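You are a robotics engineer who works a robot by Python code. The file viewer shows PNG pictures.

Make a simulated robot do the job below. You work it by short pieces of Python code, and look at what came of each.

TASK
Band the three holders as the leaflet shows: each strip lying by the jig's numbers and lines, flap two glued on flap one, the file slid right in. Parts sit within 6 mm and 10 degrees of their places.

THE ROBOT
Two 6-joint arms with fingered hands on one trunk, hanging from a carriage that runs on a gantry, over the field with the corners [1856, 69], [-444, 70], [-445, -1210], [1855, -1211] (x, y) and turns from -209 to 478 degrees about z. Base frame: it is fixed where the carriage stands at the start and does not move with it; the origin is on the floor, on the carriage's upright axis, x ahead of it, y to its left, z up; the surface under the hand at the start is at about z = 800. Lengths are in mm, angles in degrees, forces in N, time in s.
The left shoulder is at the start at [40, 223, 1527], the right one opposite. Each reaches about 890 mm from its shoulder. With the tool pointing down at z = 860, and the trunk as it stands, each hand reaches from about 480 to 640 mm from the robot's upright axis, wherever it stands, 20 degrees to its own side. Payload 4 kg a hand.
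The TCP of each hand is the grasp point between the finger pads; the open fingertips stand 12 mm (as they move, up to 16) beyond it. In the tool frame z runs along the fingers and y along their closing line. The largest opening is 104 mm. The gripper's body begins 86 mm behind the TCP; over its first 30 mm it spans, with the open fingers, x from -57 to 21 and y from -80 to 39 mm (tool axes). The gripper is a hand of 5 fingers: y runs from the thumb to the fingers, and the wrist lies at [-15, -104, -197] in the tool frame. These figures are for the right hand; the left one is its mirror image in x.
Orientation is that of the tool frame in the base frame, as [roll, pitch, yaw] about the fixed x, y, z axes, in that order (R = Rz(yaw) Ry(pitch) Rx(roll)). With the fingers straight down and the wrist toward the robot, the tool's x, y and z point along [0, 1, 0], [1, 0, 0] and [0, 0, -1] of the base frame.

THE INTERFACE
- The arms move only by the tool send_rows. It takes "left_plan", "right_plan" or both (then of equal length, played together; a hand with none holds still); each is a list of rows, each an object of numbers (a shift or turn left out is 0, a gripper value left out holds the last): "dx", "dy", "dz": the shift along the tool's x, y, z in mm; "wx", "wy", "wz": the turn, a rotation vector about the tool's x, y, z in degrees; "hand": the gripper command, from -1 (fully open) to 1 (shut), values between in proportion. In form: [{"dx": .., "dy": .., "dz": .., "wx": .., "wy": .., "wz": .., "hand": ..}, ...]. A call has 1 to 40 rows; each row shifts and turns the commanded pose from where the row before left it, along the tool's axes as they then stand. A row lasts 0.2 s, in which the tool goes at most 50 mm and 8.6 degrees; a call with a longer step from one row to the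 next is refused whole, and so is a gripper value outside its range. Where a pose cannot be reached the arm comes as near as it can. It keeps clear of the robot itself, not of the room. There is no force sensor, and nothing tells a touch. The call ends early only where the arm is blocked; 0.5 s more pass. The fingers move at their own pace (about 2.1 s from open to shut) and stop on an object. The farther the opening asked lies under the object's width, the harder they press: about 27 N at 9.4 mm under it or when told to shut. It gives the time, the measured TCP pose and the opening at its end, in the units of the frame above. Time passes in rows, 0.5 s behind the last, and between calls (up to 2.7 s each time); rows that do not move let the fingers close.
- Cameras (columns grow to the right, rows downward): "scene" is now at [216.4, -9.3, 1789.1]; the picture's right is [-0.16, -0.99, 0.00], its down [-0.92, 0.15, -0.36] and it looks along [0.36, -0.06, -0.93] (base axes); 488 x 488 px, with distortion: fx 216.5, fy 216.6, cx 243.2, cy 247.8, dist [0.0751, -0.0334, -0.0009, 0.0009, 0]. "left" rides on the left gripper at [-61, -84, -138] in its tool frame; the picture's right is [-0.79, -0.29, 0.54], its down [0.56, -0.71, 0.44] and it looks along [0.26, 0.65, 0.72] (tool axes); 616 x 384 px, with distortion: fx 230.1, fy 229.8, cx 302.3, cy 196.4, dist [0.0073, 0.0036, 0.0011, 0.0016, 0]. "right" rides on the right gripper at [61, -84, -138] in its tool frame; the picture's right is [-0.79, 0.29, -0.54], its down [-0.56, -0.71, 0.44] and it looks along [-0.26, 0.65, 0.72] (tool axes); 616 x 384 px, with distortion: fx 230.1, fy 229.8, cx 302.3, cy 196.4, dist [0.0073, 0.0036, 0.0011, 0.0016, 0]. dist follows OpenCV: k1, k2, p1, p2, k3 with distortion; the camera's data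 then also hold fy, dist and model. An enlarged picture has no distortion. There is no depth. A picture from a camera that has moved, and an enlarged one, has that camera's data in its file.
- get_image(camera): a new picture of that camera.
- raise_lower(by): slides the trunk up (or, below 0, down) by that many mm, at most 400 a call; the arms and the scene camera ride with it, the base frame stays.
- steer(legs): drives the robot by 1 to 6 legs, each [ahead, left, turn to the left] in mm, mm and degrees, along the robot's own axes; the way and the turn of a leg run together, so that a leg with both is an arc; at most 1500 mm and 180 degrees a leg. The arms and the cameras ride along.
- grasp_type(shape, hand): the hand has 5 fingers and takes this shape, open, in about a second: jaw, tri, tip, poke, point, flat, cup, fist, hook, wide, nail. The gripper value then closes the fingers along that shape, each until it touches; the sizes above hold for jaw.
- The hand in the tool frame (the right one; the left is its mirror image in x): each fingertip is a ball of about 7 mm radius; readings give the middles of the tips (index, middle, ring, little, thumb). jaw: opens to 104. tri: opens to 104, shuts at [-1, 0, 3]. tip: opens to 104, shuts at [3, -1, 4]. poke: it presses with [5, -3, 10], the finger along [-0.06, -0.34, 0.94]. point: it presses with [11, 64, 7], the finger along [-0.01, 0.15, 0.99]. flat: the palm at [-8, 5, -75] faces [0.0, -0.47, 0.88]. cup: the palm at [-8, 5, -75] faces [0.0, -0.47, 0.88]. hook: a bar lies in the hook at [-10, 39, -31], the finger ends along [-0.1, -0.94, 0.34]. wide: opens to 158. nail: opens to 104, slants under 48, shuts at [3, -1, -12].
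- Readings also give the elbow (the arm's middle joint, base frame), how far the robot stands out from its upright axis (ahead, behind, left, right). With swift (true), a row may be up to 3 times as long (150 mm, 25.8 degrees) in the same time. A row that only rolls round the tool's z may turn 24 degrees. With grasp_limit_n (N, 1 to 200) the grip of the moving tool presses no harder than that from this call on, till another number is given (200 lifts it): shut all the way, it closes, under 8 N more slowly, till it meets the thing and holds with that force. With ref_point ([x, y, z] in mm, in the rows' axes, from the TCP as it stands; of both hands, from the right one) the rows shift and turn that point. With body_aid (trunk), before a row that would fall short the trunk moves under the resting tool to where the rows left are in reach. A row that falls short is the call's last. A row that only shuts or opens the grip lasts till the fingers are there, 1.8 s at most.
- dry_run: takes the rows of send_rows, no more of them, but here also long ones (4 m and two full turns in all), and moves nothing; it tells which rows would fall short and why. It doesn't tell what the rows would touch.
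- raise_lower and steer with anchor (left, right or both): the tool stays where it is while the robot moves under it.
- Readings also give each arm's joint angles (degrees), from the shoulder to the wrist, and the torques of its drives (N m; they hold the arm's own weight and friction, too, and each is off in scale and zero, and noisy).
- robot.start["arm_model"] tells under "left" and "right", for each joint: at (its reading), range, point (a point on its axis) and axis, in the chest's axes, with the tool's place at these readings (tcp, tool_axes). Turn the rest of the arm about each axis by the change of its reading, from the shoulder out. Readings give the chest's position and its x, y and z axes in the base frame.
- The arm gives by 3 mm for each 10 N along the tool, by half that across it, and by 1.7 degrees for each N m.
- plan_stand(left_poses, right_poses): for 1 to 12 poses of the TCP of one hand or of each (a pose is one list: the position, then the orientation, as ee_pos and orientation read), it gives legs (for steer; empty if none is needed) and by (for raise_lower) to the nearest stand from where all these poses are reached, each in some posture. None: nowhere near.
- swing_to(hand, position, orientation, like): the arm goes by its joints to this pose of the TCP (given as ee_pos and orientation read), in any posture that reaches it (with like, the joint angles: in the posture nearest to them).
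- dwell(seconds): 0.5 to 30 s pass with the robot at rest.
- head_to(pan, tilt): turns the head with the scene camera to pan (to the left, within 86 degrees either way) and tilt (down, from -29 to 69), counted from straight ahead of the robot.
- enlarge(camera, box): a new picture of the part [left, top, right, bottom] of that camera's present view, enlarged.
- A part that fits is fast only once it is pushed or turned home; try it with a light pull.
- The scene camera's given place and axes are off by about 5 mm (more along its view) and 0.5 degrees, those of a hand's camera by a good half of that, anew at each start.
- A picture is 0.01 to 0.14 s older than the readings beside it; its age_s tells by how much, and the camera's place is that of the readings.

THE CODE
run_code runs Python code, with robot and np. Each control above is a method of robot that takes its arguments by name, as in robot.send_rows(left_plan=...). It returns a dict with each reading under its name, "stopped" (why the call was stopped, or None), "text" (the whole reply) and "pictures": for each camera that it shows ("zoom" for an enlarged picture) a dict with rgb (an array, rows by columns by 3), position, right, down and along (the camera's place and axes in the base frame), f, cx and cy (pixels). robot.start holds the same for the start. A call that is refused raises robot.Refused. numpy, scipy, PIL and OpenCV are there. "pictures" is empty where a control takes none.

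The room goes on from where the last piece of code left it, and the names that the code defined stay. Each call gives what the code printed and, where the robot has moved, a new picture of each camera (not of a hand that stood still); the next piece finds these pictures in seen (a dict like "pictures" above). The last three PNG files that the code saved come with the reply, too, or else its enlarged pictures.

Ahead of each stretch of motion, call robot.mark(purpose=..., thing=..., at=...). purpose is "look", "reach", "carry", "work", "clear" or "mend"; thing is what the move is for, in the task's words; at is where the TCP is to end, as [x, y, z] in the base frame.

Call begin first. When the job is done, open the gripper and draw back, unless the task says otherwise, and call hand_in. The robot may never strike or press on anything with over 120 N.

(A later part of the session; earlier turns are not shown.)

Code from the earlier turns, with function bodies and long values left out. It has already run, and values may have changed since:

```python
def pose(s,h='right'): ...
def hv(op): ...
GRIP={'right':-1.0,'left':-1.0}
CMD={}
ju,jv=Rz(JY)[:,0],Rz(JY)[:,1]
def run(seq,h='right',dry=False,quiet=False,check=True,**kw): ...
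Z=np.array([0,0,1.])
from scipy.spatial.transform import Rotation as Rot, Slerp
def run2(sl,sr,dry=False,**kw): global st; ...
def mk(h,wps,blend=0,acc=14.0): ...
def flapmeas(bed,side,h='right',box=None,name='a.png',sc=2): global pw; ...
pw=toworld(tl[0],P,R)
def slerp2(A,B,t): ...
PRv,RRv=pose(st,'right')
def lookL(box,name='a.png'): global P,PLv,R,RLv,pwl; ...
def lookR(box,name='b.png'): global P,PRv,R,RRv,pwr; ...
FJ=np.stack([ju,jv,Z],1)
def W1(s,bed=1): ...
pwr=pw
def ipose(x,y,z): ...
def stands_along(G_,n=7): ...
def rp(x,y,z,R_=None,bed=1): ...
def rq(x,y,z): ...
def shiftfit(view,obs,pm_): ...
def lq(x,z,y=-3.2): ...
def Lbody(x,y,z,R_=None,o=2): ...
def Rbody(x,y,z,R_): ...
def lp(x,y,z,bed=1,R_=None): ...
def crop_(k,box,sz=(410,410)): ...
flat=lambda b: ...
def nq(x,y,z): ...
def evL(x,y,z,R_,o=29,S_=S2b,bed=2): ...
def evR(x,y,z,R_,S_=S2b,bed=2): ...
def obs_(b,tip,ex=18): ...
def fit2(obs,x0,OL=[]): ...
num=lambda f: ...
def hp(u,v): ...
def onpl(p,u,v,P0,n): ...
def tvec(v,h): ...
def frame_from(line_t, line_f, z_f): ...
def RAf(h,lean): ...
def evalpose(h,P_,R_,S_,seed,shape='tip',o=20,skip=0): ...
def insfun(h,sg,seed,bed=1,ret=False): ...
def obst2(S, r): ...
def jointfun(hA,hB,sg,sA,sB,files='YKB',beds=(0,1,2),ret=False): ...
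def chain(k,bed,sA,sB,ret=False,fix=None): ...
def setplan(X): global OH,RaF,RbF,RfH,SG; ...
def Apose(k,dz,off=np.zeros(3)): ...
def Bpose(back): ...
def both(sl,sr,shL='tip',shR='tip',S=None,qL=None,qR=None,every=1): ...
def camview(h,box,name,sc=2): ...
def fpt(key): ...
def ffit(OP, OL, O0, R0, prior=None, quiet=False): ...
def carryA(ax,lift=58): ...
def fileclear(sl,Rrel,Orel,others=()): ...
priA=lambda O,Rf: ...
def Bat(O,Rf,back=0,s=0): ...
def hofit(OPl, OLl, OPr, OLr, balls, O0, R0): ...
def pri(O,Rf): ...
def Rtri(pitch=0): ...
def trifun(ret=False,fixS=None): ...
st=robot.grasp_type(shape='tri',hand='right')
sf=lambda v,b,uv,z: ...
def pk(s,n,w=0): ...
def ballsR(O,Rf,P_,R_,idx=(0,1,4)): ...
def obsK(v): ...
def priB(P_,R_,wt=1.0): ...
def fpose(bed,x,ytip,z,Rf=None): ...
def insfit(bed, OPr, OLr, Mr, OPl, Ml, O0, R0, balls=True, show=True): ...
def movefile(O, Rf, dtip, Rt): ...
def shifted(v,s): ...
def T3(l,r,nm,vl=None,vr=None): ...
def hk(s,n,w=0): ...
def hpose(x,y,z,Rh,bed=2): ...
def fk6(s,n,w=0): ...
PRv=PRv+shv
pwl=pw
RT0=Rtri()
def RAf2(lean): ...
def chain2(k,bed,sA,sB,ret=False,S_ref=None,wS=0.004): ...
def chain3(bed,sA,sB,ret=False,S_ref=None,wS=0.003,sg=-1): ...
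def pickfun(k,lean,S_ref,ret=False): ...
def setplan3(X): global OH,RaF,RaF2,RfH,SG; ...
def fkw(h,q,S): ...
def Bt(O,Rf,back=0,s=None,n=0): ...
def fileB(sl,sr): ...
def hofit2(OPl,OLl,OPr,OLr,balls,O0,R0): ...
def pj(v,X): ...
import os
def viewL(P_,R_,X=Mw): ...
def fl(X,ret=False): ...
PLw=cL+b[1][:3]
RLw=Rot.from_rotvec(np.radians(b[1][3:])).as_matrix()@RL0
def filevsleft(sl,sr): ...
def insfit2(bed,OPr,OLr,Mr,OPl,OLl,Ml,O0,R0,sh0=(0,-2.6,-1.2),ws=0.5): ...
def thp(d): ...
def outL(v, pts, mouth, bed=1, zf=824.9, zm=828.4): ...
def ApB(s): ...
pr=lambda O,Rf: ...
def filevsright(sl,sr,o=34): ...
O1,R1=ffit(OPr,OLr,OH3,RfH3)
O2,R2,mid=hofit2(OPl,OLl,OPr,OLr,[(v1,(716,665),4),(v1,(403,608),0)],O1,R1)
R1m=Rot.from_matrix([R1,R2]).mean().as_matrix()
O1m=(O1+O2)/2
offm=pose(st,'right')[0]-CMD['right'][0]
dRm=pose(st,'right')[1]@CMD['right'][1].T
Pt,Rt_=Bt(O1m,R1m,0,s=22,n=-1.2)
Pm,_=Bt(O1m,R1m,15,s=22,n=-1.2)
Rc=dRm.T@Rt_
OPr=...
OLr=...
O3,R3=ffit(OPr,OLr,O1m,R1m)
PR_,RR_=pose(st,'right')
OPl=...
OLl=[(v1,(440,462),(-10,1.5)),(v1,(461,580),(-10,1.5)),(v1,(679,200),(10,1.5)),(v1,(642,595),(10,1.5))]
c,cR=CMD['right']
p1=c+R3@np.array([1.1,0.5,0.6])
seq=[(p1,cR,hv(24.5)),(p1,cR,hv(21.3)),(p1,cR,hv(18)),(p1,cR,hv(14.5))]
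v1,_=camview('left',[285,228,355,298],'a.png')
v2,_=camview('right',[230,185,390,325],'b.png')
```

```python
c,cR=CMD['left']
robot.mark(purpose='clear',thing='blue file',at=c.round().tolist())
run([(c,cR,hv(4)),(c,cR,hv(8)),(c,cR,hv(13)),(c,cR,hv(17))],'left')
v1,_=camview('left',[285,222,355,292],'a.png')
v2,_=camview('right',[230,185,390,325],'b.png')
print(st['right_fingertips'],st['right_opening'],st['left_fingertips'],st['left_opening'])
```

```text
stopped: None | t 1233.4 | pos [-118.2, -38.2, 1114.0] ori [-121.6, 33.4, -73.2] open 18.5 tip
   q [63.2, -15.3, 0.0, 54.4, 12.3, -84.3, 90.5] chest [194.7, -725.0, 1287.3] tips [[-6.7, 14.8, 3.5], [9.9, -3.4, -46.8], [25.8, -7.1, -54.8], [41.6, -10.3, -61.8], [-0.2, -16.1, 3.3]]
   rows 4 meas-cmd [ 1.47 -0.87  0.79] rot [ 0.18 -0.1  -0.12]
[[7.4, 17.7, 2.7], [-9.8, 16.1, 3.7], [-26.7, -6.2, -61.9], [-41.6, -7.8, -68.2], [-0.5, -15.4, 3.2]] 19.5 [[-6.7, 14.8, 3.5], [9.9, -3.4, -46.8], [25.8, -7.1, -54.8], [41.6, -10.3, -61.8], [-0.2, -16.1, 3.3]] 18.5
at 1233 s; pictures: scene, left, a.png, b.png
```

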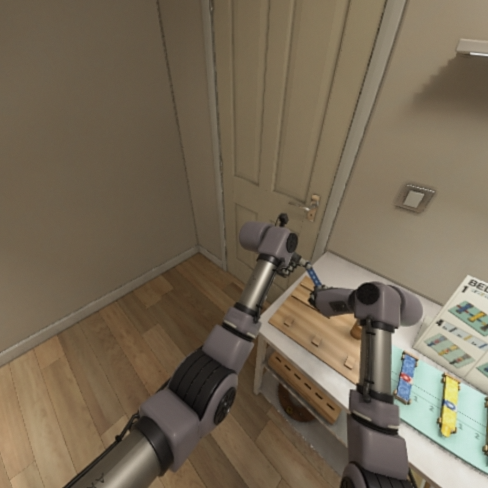

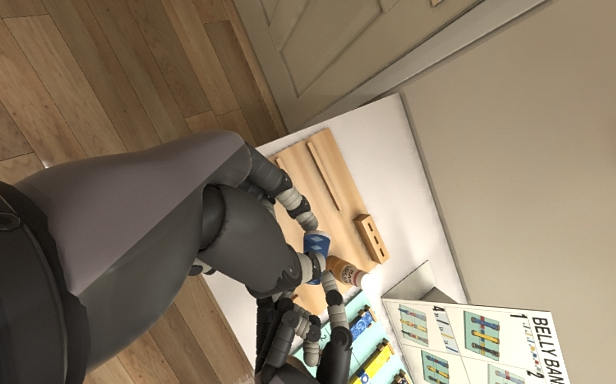

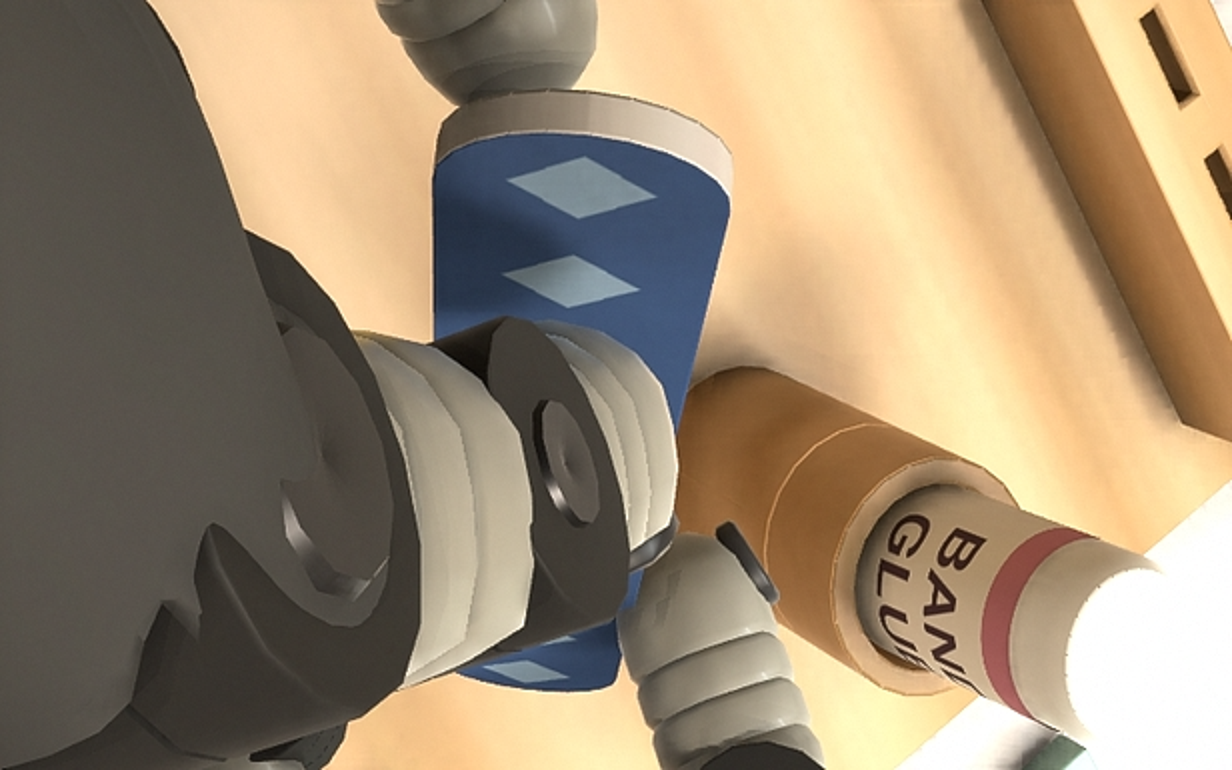

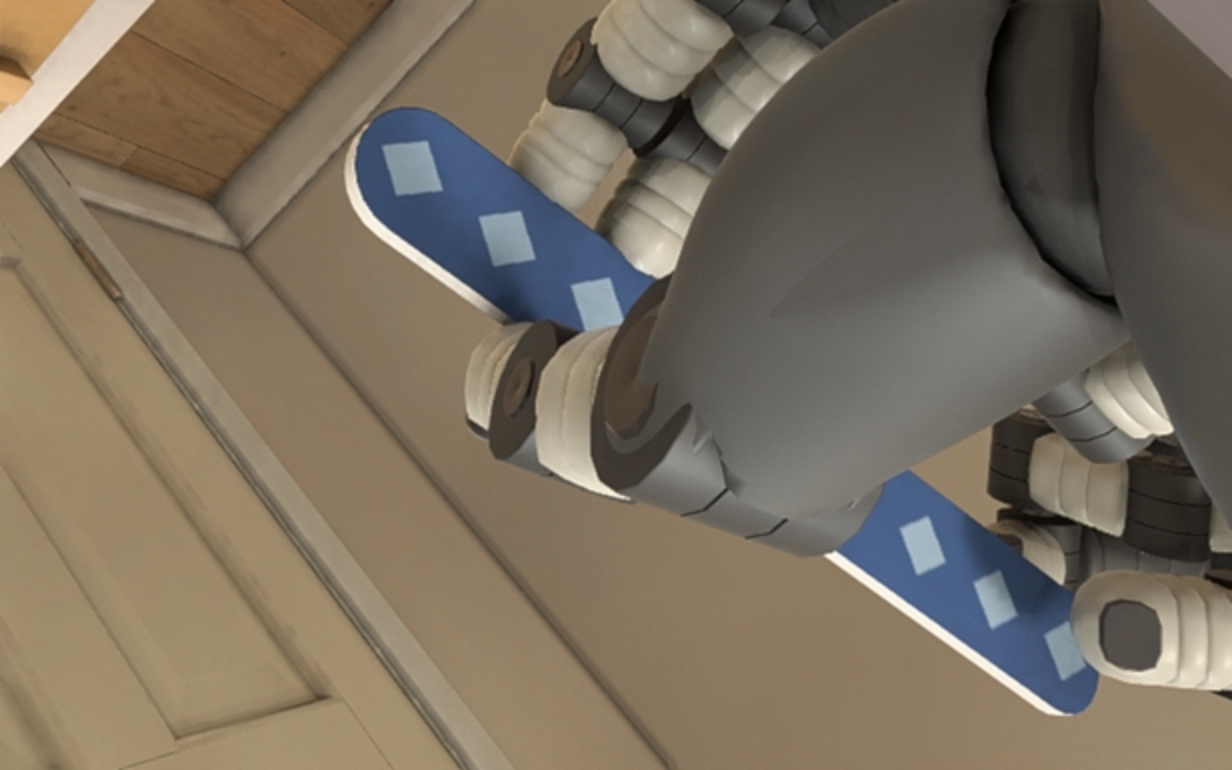

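```python
OPr=[(v2,uv,k) for uv,k in [((412,168),'D9'),((381,145),'D9b'),((427,139),'D9l'),((443,190),'D9t'),((396,196),'D9r'),((507,238),'D8'),((478,216),'D8b'),((520,209),'D8l'),((536,259),'D8t'),((493,267),'D8r'),((570,284),'D7b'),((609,277),'D7l'),((899,529),'D3b'),((928,515),'D3l'),((946,561),'D3t'),((918,575),'D3r'),((973,584),'D2b'),((1000,569),'D2l'),((1017,614),'D2t'),((991,629),'D2r'),((1044,636),'D1b'),((1061,680),'D1r')]]
OLr=[(v2,uv,k) for uv,k in [((455,126),(-10,1.5)),((655,276),(-10,1.5)),((920,478),(-10,1.5)),((1050,577),(-10,1.5)),((400,238),(10,1.5)),((500,311),(10,1.5)),((840,554),(10,1.5)),((1040,699),(10,1.5))]]
O5,R5=ffit(OPr,OLr,O3,R3)
PR_,RR_=pose(st,'right'); print('right balls',ballsR(O5,R5,PR_,RR_),'rot err',np.degrees(Rot.from_matrix(R5.T@RR_@RT0.T).as_rotvec()))
OPl=[(v1,uv,k) for uv,k in [((507,180),'D1l'),((657,197),'D1r'),((586,155),'D1t'),((579,219),'D1b'),((501,274),'D2l'),((641,289),'D2r'),((573,254),'D2t'),((568,308),'D2b'),((482,667),'D9l'),((567,678),'D9r')]]
OLl=[(v1,(725,230),(10,1.5)),(v1,(684,405),(10,1.5)),(v1,(434,300),(-10,1.5)),(v1,(616,660),(10,1.5))]
O6,R6,mid=hofit2(OPl,OLl,OPr,OLr,[],O5,R5)
PL_,RL_=pose(st,'left'); O7,R7=ffit(OPl,OLl,O5,R5); print('left balls',[(R7.T@(PL_+RL_@np.array(st['left_fingertips'][i])-O7)).round(1) for i in (0,4)])
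Rm=Rot.from_matrix([R5,R6]).mean().as_matrix(); Om=(O5+O6)/2
RrelB=RR_.T@Rm; OrelB=RR_.T@(Om-PR_)
cL,RL0=CMD['left']; cR_,RR0=CMD['right']
PLw0=PLw-110*ju; 
Pg,Rg=fpose(0,-2.0-1.5,-61.3-17,827.9)
l1=cL+Rm[:,1]*30-RL0[:,2]*15
sl=mk('left',[dict(p=cL+Rm[:,1]*5,g=hv(23),v=6),dict(p=l1,g=hv(24),v=14,b=12),dict(p=(l1+PLw0)/2+np.array([-50,-20,30]),R=slerp2(RL0,RLw,0.5),v=25,w=4,b=50),dict(p=PLw0,R=RLw,v=25,w=4)],acc=7)
sr=[(cR_,RR0,GRIP['right'])]*4+mk('right',[dict(p=cR_+np.array([45,-8,-18]),R=slerp2(RR0,Rg,0.12),v=16,w=3.5,b=25),dict(p=Pg+Z*100+jv*55-ju*110,R=slerp2(RR0,Rg,0.7),v=28,w=5,b=60),dict(p=Pg+Z*35-jv*2-ju*10,R=Rg,v=20,w=4,b=20),dict(p=Pg,R=Rg,v=9)],acc=6)
_=both(sl,sr,'tip','tri',every=2)
print(fileclear(sr,RrelB,OrelB)); print(filevsleft(sl,sr))
print(viewL(PLw0,RLw,W1([-2,-61.3,826.7],0)))
```

```text
dO (file frame) [-2.1 -0.6  1.9] drot (w,a,n) [-1.7  0.5 -2.4] rms 0.12 max 0.40
right balls [[-16.7  12.2  -1.9]
 [-15.9  29.5  -2.4]
 [ 16.   21.5  -1.7]] rot err [ 1.67 -0.65  2.5 ]
shift [ 1.4  0.3 -3.2] rms 0.14 balls [[-16.3, 12.0, -1.6], [-15.5, 29.2, -2.1], [16.3, 21.4, -1.1]] mid [ 1.5 20.7 -1.5] rot err [ 1.5 -1.3  2.7]
dO (file frame) [-1.1 -5.2 -1.7] drot (w,a,n) [-0.   1.8 -0.2] rms 0.10 max 0.35
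left balls [array([ -5.9, 123.4, -12.3]), array([  1.3, 124.7,  18.5])]
0 cl 54.5 q 10 14 [ 64. -15.  54.  12. -85.  91.] [  50.  -11.   71.   31.  -87. -146.] ob 269.0 177.0
2 cl 74.1 q 11 14 [ 65. -13.  55.  14. -87.  90.] [  50.  -11.   71.   31.  -87. -146.] ob 285.0 177.0
4 cl 87.6 q 14 15 [ 63. -10.  58.  18. -88.  89.] [  49.  -10.   72.   31.  -88. -145.] ob 281.0 173.0
6 cl 117.6 q 20 18 [ 56.  -5.  64.  27. -86.  85.] [  47.   -9.   76.   31.  -90. -139.] ob 246.0 155.0
8 cl 146.9 q 22 15 [ 51.  -2.  66.  36. -82.  80.] [  44.   -8.   80.   31.  -93. -132.] ob 205.0 140.0
10 cl 164.3 q 20 12 [ 47.  -1.  64.  41. -77.  75.] [  41.   -6.   85.   31.  -96. -122.] ob 155.0 131.0
12 cl 181.6 q 15 10 [ 44.  -1.  59.  47. -71.  68.] [  38.   -4.   89.   32.  -98. -113.] ob 104.0 132.0
14 cl 201.3 q 10 7 [ 43.  -1.  54.  52. -67.  62.] [  35.   -2.   92.   33. -101. -103.] ob 71.0 133.0
16 cl 221.0 q 8 6 [ 43.  -1.  52.  53. -66.  60.] [  32.    1.   95.   36. -102.  -93.] ob 65.0 119.0
18 cl 244.9 q 8 5 [ 43.  -1.  52.  53. -66.  60.] [  28.    5.   97.   39. -103.  -85.] ob 65.0 106.0
20 cl 269.5 q 8 5 [ 43.  -1.  52.  53. -66.  60.] [  25.    8.   99.   43. -103.  -77.] ob 65.0 93.0
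22 cl 298.7 q 8 6 [ 43.  -1.  52.  53. -66.  60.] [  22.   13.  100.   48. -102.  -70.] ob 65.0 75.0
24 cl 328.5 q 8 8 [ 43.  -1.  52.  53. -66.  60.] [  19.   18.  100.   52. -100.  -64.] ob 65.0 58.0
26 cl 344.7 q 8 9 [ 43.  -1.  52.  53. -66.  60.] [ 17.  20.  99.  55. -99. -61.] ob 65.0 43.0
28 cl 351.1 q 8 11 [ 43.  -1.  52.  53. -66.  60.] [ 16.  20.  97.  55. -97. -63.] ob 65.0 27.0
30 cl 355.6 q 8 13 [ 43.  -1.  52.  53. -66.  60.] [ 16.  20.  94.  54. -95. -65.] ob 65.0 13.0
[158, 158, 158, 158, 154, 147, 140, 136, 134, 134, 138, 141, 140, 135, 127, 114, 103, 97, 97, 101, 95, 88, 81, 65, 46, 35, 29, 23, 17, 13, 13]
[7, 7, 14, 21, 29, 51, 80, 105, 125, 141, 153, 165, 178, 189, 200, 211, 223, 237, 251, 265, 281, 299, 318, 338, 358, 373, 381, 386, 390, 395, 397]
(array([370., 344.]), array([-639., -162., 1039.]), 578, 22)
at 1233 s; pictures: none, as the robot has not moved
```

```python
robot.mark(purpose='carry',thing='blue file',at=Pg.round().tolist())
run2(sl,sr)
print(st['right_opening'],st['right_fingertips'])
lookR([345,275,441,345],'b.png'); vR2=pwr
P,R=PRv,RRv; flapmeas(1,-1,h='right',box=[250,195,330,255],name='c.png',sc=2); vR3=pw
lookL([345,325,395,365],'a.png'); vL=pwl
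```

```text
left [-150.5, -107.6, 925.5] meas-cmd [ 0.4 -0.7  0.1] open 25.1 tq [20.69, -0.89, -0.13, 7.75, 0.3, 0.38, -0.11]
right [263.9, -159.1, 829.4] meas-cmd [-2.2 -0.5 -1.5] open 19.2 tq [10.58, 4.69, 0.34, 5.59, -0.17, 0.21, 0.17]
19.2 [[6.6, 17.8, 3.7], [-10.1, 15.6, 2.8], [-27.2, -5.3, -63.2], [-41.6, -7.8, -68.2], [-0.5, -15.4, 3.2]]
vis [ 266.06 -156.96  828.09] [-179.15    1.5   -82.2 ] n 1 rms 0.00 read [ 263.82 -158.84  827.61] vis-cmd [-0.07  1.65 -2.81]
vis [-145.97 -105.68  926.16] [-96.77  42.61 -67.82] n 3 rms 0.01 read [-149.38 -106.47  925.76] vis-cmd [4.96 1.21 0.77]
at 1240 s; pictures: scene, right, left, b.png, c.png, a.png
```

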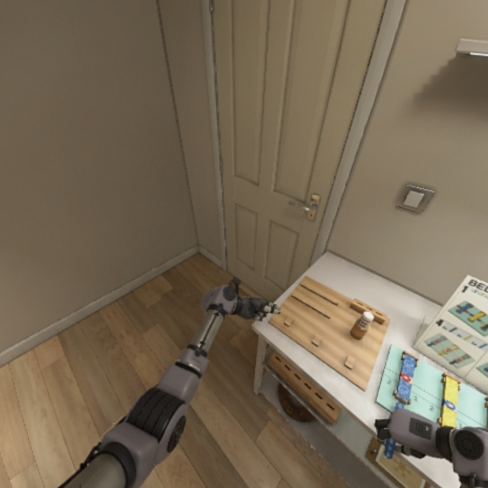

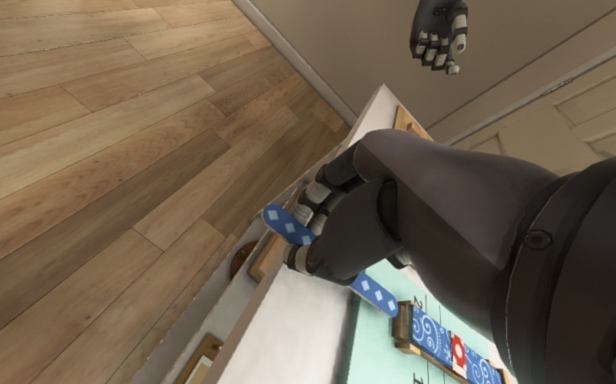

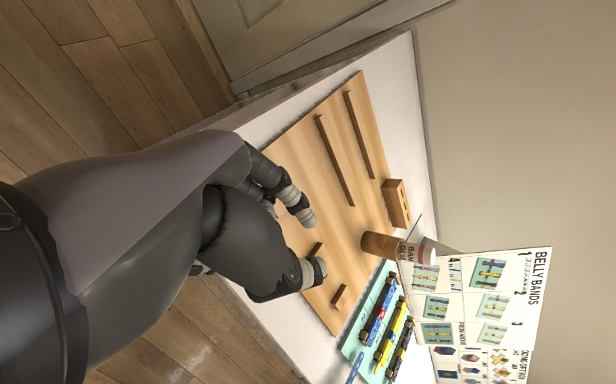

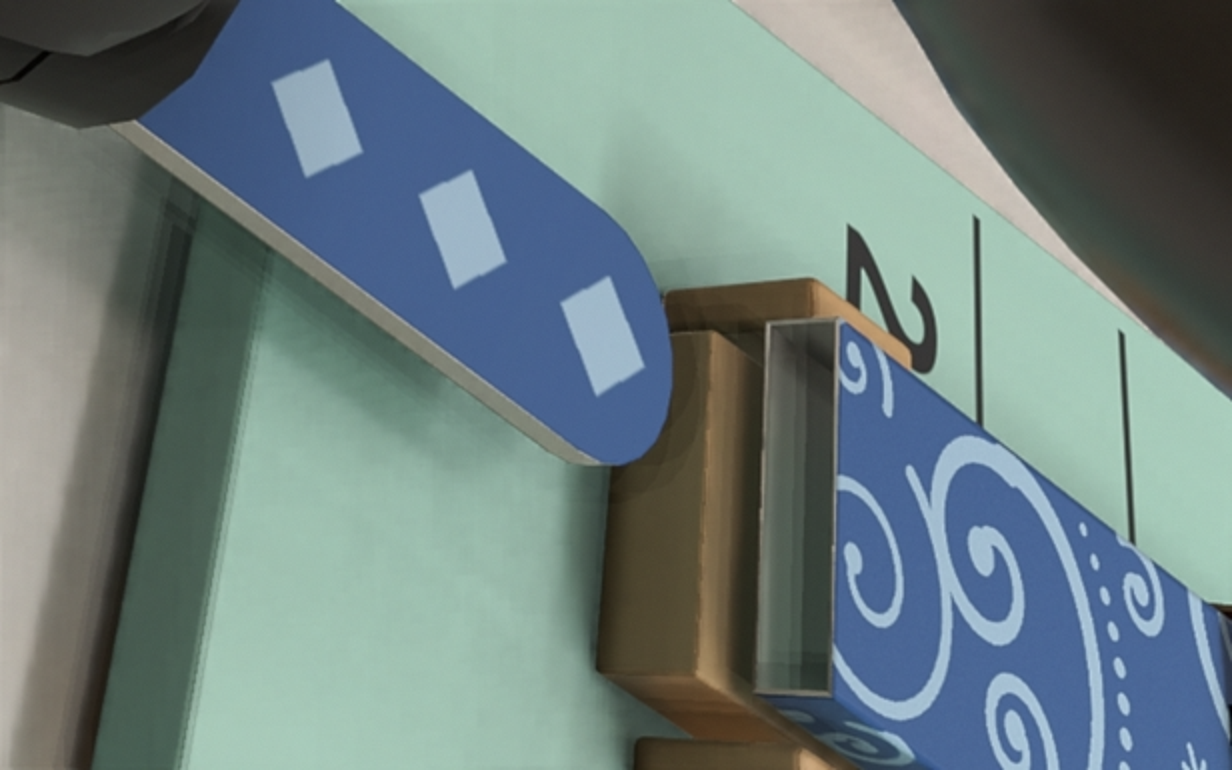

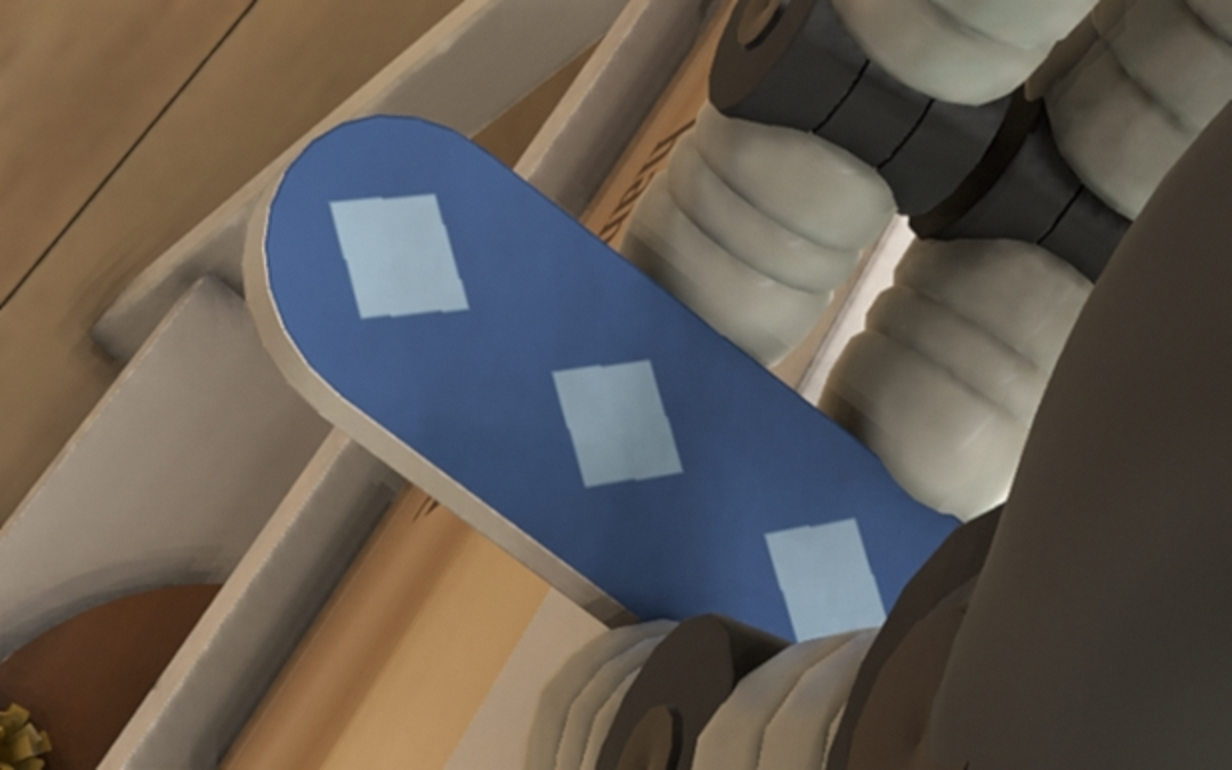

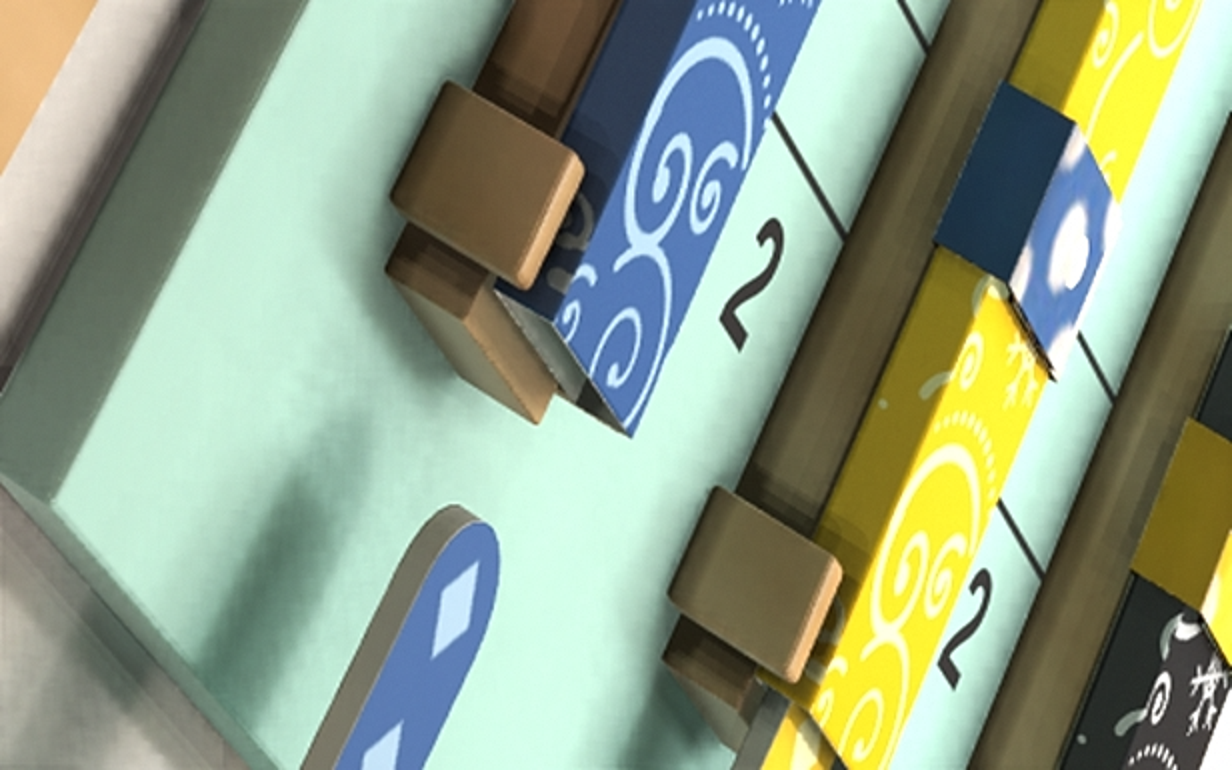

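```python
OPr=[(vR2,uv,k) for uv,k in [((271,83),'D3b'),((329,59),'D3l'),((363,152),'D3t'),((306,178),'D3r'),((418,195),'D2b'),((472,169),'D2l'),((507,261),'D2t'),((454,290),'D2r'),((560,303),'D1b'),((610,275),'D1l'),((645,367),'D1t'),((597,397),'D1r')]]
OPr+=[(vR3,uv,k) for uv,k in [((329,202),'D9b'),((435,194),'D9l'),((469,309),'D9t'),((361,319),'D9r'),((552,372),'D8b'),((650,360),'D8l'),((684,471),'D8t'),((586,488),'D8r'),((764,534),'D7b'),((855,518),'D7l')]]
OLr=[(vR2,(342,3),(-10,1.5)),(vR2,(590,198),(-10,1.5)),(vR2,(145,127),(10,1.5)),(vR2,(550,433),(10,1.5)),(vR3,(520,175),(-10,1.5)),(vR3,(800,394),(-10,1.5)),(vR3,(370,417),(10,1.5)),(vR3,(620,604),(10,1.5))]
Mr=[(vR2,(766,322),'bl'),(vR2,(840,318),'tl'),(vR2,(832,697),'tr'),(vR2,(755,695),'br')]
OPl=[(vL,uv,k) for uv,k in [((479,559),'D1t'),((432,659),'D1b'),((440,592),'D1l'),((470,626),'D1r'),((402,720),'D2t'),((364,753),'D2l')]]
Ml=[(vL,(496,290),'bl'),(vL,(554,324),'tl'),(vL,(632,437),'tr'),(vL,(571,402),'br')]
O0=PRv+RRv@OrelB; R0=RRv@RrelB
Oi,Ri,xi=insfit(0,OPr,OLr,Mr,OPl,Ml,O0,R0)
_=insfit(0,OPr,OLr,Mr,[],[],O0,R0)
```

```text
rms 0.12 shift [ 2.6 -1.1  0.1] mouth [  0.8 -61.3 827.2  29.7   6.9] tip [ -0.2 -78.8 826.6] tip-mouth [ -1.  -17.5  -0.6] pitch,roll,yaw [-0.2 -0.6 -1. ]
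balls [[-17.0, 12.9, -2.9], [-15.7, 29.6, -1.5], [15.8, 21.9, -2.0]]
rms 0.10 shift [-0.  -0.  -1.5] mouth [ -1.  -61.4 826.7  29.6   6.9] tip [ -2.6 -77.5 825.1] tip-mouth [ -1.6 -16.1  -1.6] pitch,roll,yaw [-0.2 -0.5 -1. ]
balls [[-16.9, 12.9, -2.9], [-15.7, 29.6, -1.5], [15.8, 21.9, -2.0]]
at 1240 s; pictures: none, as the robot has not moved
```

```python
Oc=Oi-xi[6:9]
Pn,Rn=movefile(Oc,Ri,[0.8,13.0,0.9],FJ)
robot.mark(purpose='carry',thing='blue file',at=Pn.round().tolist())
run(mk('right',[dict(p=Pn,R=Rn,v=7)],acc=5),'right')
lookR([345,275,441,345],'b.png'); vR2=pwr
P,R=PRv,RRv; flapmeas(1,-1,h='right',box=[250,195,330,255],name='c.png',sc=2); vR3=pw
lookL([345,325,395,365],'a.png'); vL=pwl
```

```text
stopped: None | t 1241.0 | pos [266.3, -143.7, 830.7] ori [-179.6, 2.0, -81.3] open 19.2 tri
   q [18.0, 20.1, 0.0, 91.0, 54.8, -94.9, -67.7] chest [194.1, -724.6, 1287.3] tips [[6.6, 17.8, 3.7], [-10.1, 15.6, 2.8], [-27.2, -5.3, -63.2], [-41.6, -7.8, -68.2], [-0.5, -15.4, 3.2]]
   rows 3 meas-cmd [-1.45  1.71 -0.65] rot [ 0.19  0.11 -0.34]
vis [ 267.51 -143.2   829.51] [-179.42    1.85  -81.37] n 1 rms 0.00 read [ 265.28 -143.9   830.62] vis-cmd [-0.23  2.22 -1.84]
vis [-145.88 -105.7   926.11] [-96.77  42.62 -67.8 ] n 3 rms 0.02 read [-149.49 -106.12  925.98] vis-cmd [5.05 1.19 0.73]
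at 1241 s; pictures: scene, right, b.png, c.png, a.png
```

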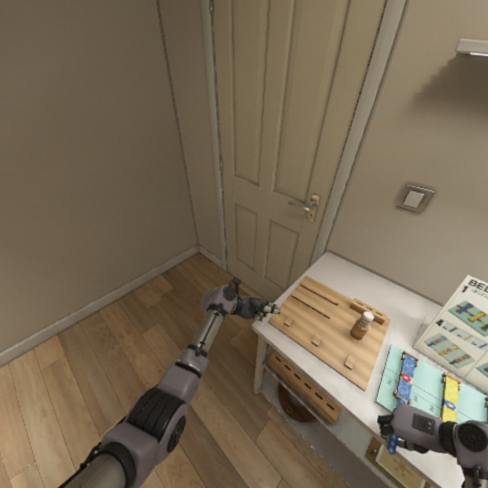

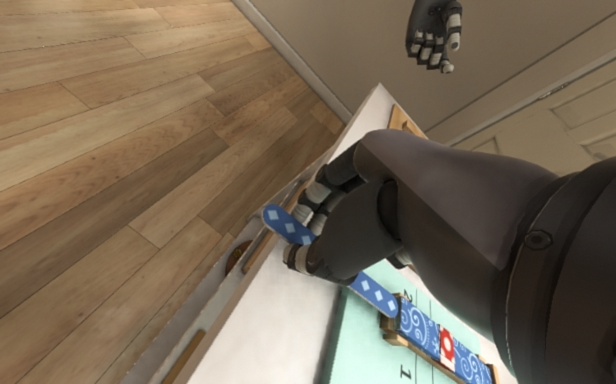

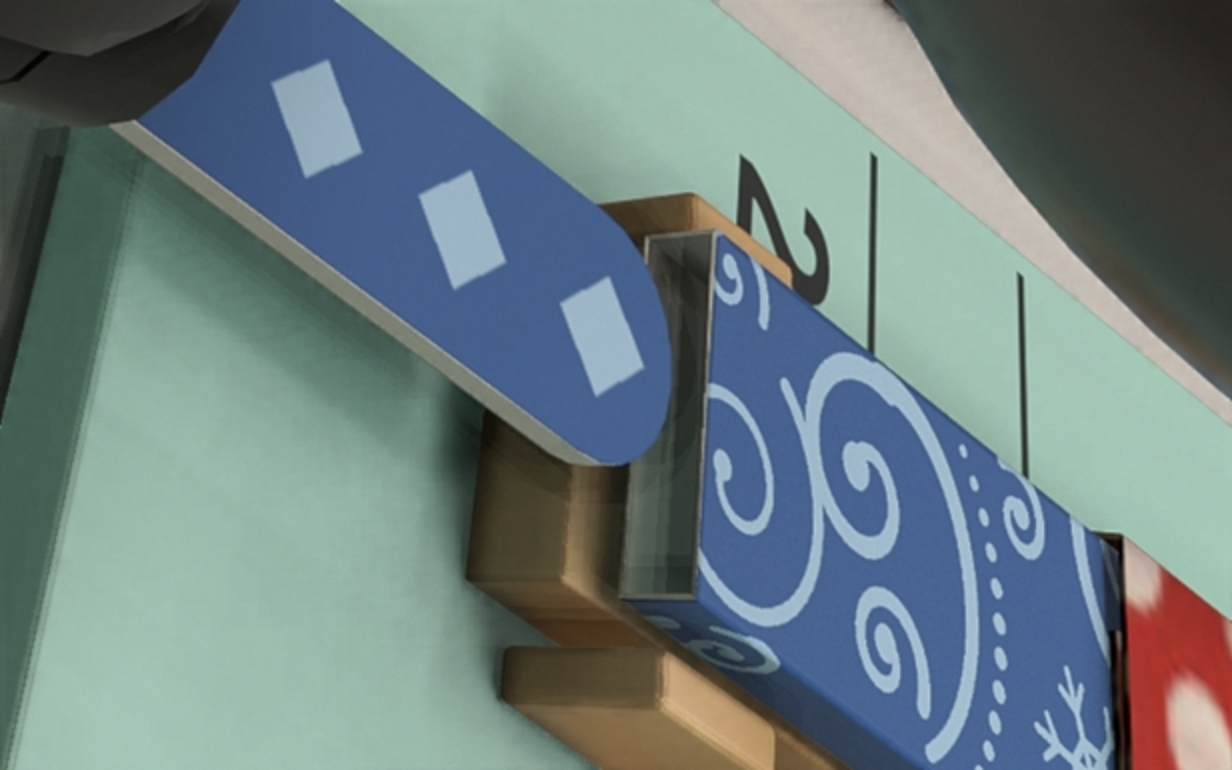

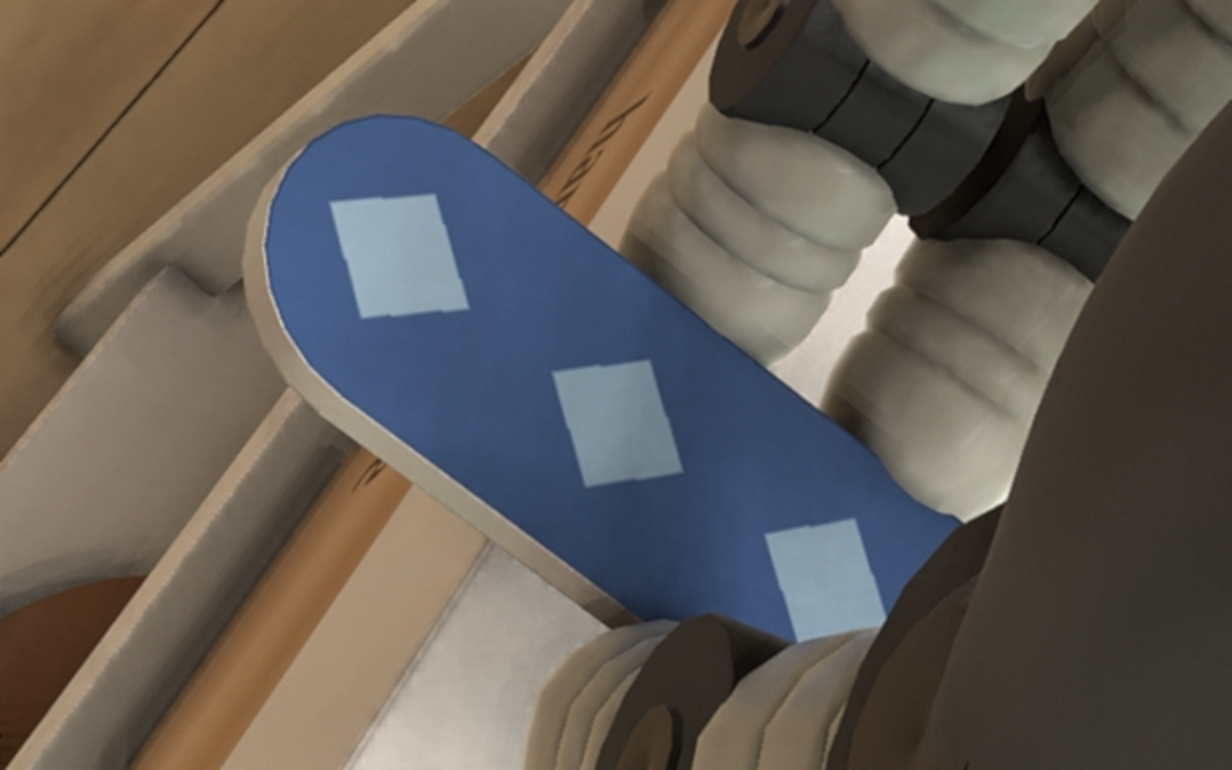

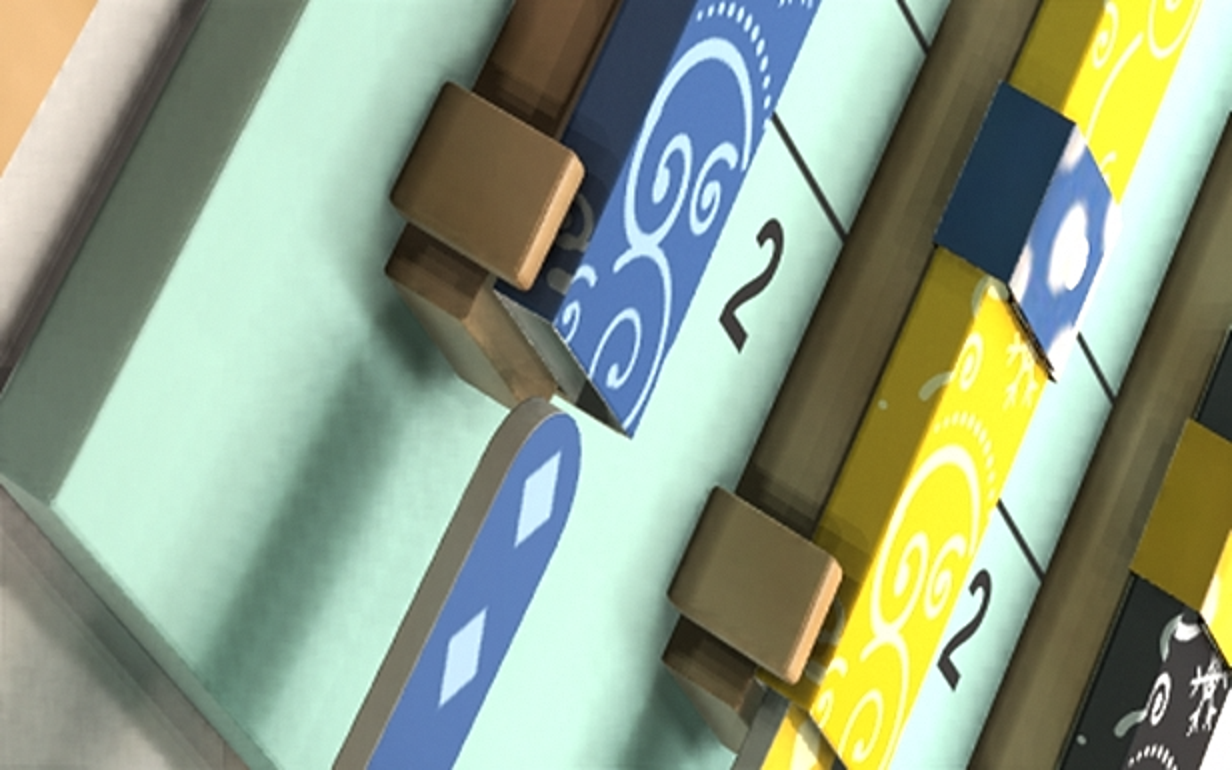

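```python
OPr=[((vR2 if o[2][1] in '123' else vR3),o[1],o[2]) for o in OPr]
OLr=[((vR2 if i<4 else vR3),o[1],o[2]) for i,o in enumerate(OLr)]
Mr=[(vR2,(645,236),'bl'),(vR2,(718,231),'tl'),(vR2,(696,600),'tr'),(vR2,(619,599),'br')]
OPl=[(vL,uv,k) for uv,k in [((561,451),'D1t'),((514,548),'D1b'),((524,483),'D1l'),((552,517),'D1r'),((486,607),'D2t'),((439,707),'D2b'),((448,640),'D2l'),((477,675),'D2r')]]
Ml=[(vL,(496,290),'bl'),(vL,(554,324),'tl'),(vL,(632,437),'tr'),(vL,(571,402),'br')]
O0=PRv+RRv@OrelB; R0=RRv@RrelB
Oi,Ri,xi=insfit(0,OPr,OLr,Mr,OPl,Ml,O0,R0)
_=insfit(0,OPr,OLr,Mr,[],[],O0,R0)
```

```text
rms 0.12 shift [ 2.8 -1.2  0.2] mouth [  0.8 -61.2 827.2  29.6   7. ] tip [  1.2 -65.4 828.9] tip-mouth [ 0.4 -4.1  1.7] pitch,roll,yaw [ 0.2 -0.2 -0.2]
balls [[-16.9, 12.8, -2.9], [-15.7, 29.6, -1.4], [15.8, 21.9, -1.9]]
rms 0.10 shift [-0.   0.  -1.4] mouth [ -1.2 -61.2 826.7  29.6   7. ] tip [ -1.5 -63.9 827.3] tip-mouth [-0.3 -2.7  0.6] pitch,roll,yaw [ 0.1 -0.2 -0.2]
balls [[-16.9, 12.9, -2.9], [-15.7, 29.6, -1.5], [15.8, 21.9, -2.0]]
at 1241 s; pictures: none, as the robot has not moved
```

```python
c,cR=CMD['right']; Pn=c+FJ@np.array([-0.3,2.2,-1.5])
robot.mark(purpose='carry',thing='blue file',at=Pn.round().tolist())
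run([(c+FJ@np.array([-0.2,0.9,-1.1]),cR,GRIP['right']),(Pn,cR,GRIP['right'])],'right')
lookR([345,275,441,345],'b.png'); vR2=pwr
P,R=PRv,RRv; flapmeas(1,-1,h='right',box=[250,195,330,255],name='c.png',sc=2); vR3=pw
lookL([345,325,395,365],'a.png'); vL=pwl; os.remove('c.png')
```

```text
stopped: None | t 1241.6 | pos [263.7, -142.7, 829.0] ori [-179.4, 1.8, -81.2] open 19.2 tri
   q [18.3, 20.0, 0.0, 90.1, 54.6, -94.6, -68.2] chest [194.2, -724.8, 1287.3] tips [[6.6, 17.8, 3.7], [-10.1, 15.6, 2.8], [-27.2, -5.3, -63.2], [-41.6, -7.8, -68.2], [-0.5, -15.4, 3.2]]
   rows 2 meas-cmd [-3.54  0.55 -0.85] rot [ 0.02 -0.12 -0.25]
no vis
vis [-145.91 -105.68  926.18] [-96.77  42.61 -67.81] n 3 rms 0.01 read [-149.37 -106.37  925.77] vis-cmd [5.02 1.21 0.79]
at 1242 s; pictures: scene, b.png, a.png
```

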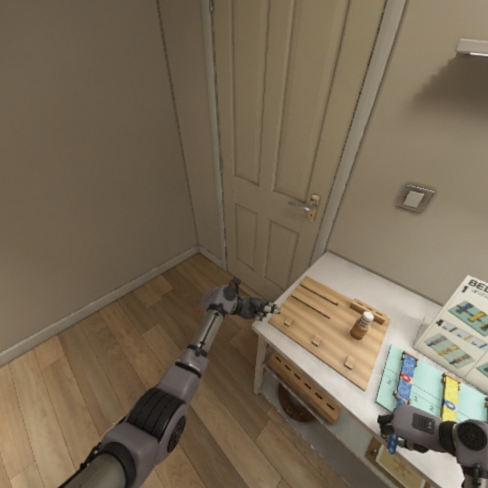

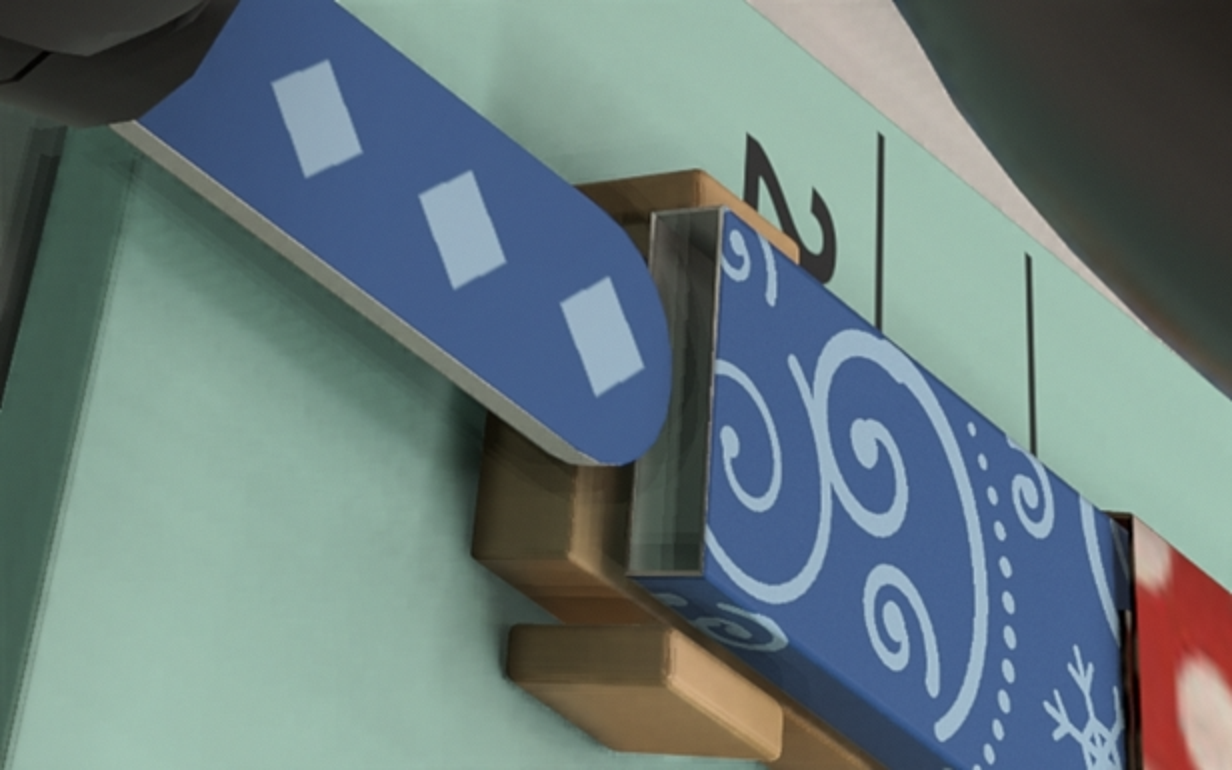

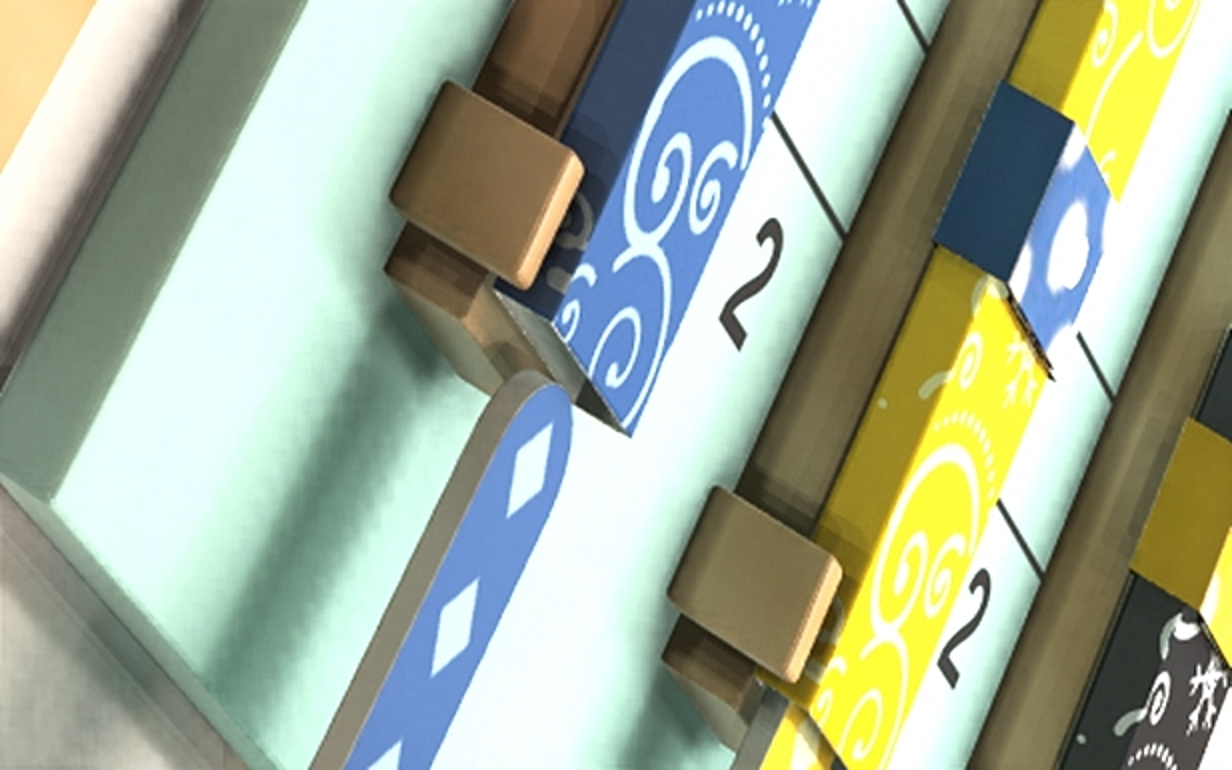

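```python
OPr=[((vR2 if o[2][1] in '123' else vR3),o[1],o[2]) for o in OPr]
OLr=[((vR2 if i<4 else vR3),o[1],o[2]) for i,o in enumerate(OLr)]
Mr=[(vR2,(651,213),'bl'),(vR2,(725,207),'tl'),(vR2,(703,576),'tr'),(vR2,(626,575),'br')]
OPl=[(vL,uv,k) for uv,k in [((553,421),'D1t'),((506,519),'D1b'),((515,453),'D1l'),((544,487),'D1r'),((479,577),'D2t'),((431,677),'D2b'),((440,610),'D2l'),((469,644),'D2r')]]
Ml=[(vL,(496,290),'bl'),(vL,(554,324),'tl'),(vL,(632,437),'tr'),(vL,(571,402),'br')]
O0=PRv+RRv@OrelB; R0=RRv@RrelB
Oi,Ri,xi=insfit(0,OPr,OLr,Mr,OPl,Ml,O0,R0)
_=insfit(0,OPr,OLr,Mr,[],[],O0,R0)
```

```text
rms 0.13 shift [ 3.9 -0.9 -1.1] mouth [ -0.6 -61.6 827.9  29.6   7. ] tip [  0.6 -63.6 827.3] tip-mouth [ 1.2 -2.  -0.6] pitch,roll,yaw [ 0.1 -0.3 -0. ]
balls [[-16.9, 12.8, -2.9], [-15.7, 29.6, -1.4], [15.8, 21.9, -2.0]]
rms 0.10 shift [ 0.  -0.  -2.1] mouth [ -4.4 -60.4 826.7  29.7   7.1] tip [ -3.2 -62.3 826.2] tip-mouth [ 1.2 -1.9 -0.5] pitch,roll,yaw [ 0.1 -0.2 -0. ]
balls [[-16.9, 12.9, -2.9], [-15.7, 29.6, -1.5], [15.8, 21.9, -2.0]]
at 1242 s; pictures: none, as the robot has not moved
```

```python
c,cR=CMD['right']; Pn=c+FJ@np.array([-1.2,16,0.3]); g=GRIP['right']
robot.mark(purpose='work',thing='blue file',at=Pn.round().tolist())
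run([(c+FJ@np.array([-0.3,2.2,0.3]),cR,g),(c+FJ@np.array([-0.6,6,0.3]),cR,g),(c+FJ@np.array([-0.9,11,0.3]),cR,g),(Pn,cR,g)],'right')
lookR([335,265,431,335],'b.png'); vR2=pwr
P,R=PRv,RRv; flapmeas(1,-1,h='right',box=[250,195,330,255],name='c.png',sc=2); vR3=pw
lookL([345,325,395,365],'a.png'); vL=pwl
```

```text
stopped: None | t 1242.9 | pos [261.9, -126.5, 829.8] ori [-179.5, 1.9, -80.8] open 19.2 tri
   q [21.8, 19.3, 0.0, 85.4, 53.8, -95.0, -70.4] chest [194.2, -724.9, 1287.3] tips [[6.6, 17.8, 3.7], [-10.1, 15.6, 2.8], [-27.2, -5.3, -63.2], [-41.6, -7.8, -68.2], [-0.5, -15.4, 3.2]]
   rows 4 meas-cmd [-2.63  0.94 -0.35] rot [ 0.1  -0.    0.16]
vis [ 265.68 -125.78  829.2 ] [-179.56    1.81  -81.02] n 2 rms 0.07 read [ 263.73 -126.03  828.8 ] vis-cmd [ 1.15  1.66 -0.95]
vis [-145.9  -105.36  926.23] [-96.76  42.61 -67.8 ] n 3 rms 0.02 read [-149.28 -106.47  925.67] vis-cmd [5.03 1.53 0.85]
at 1243 s; pictures: scene, right, b.png, c.png, a.png
```

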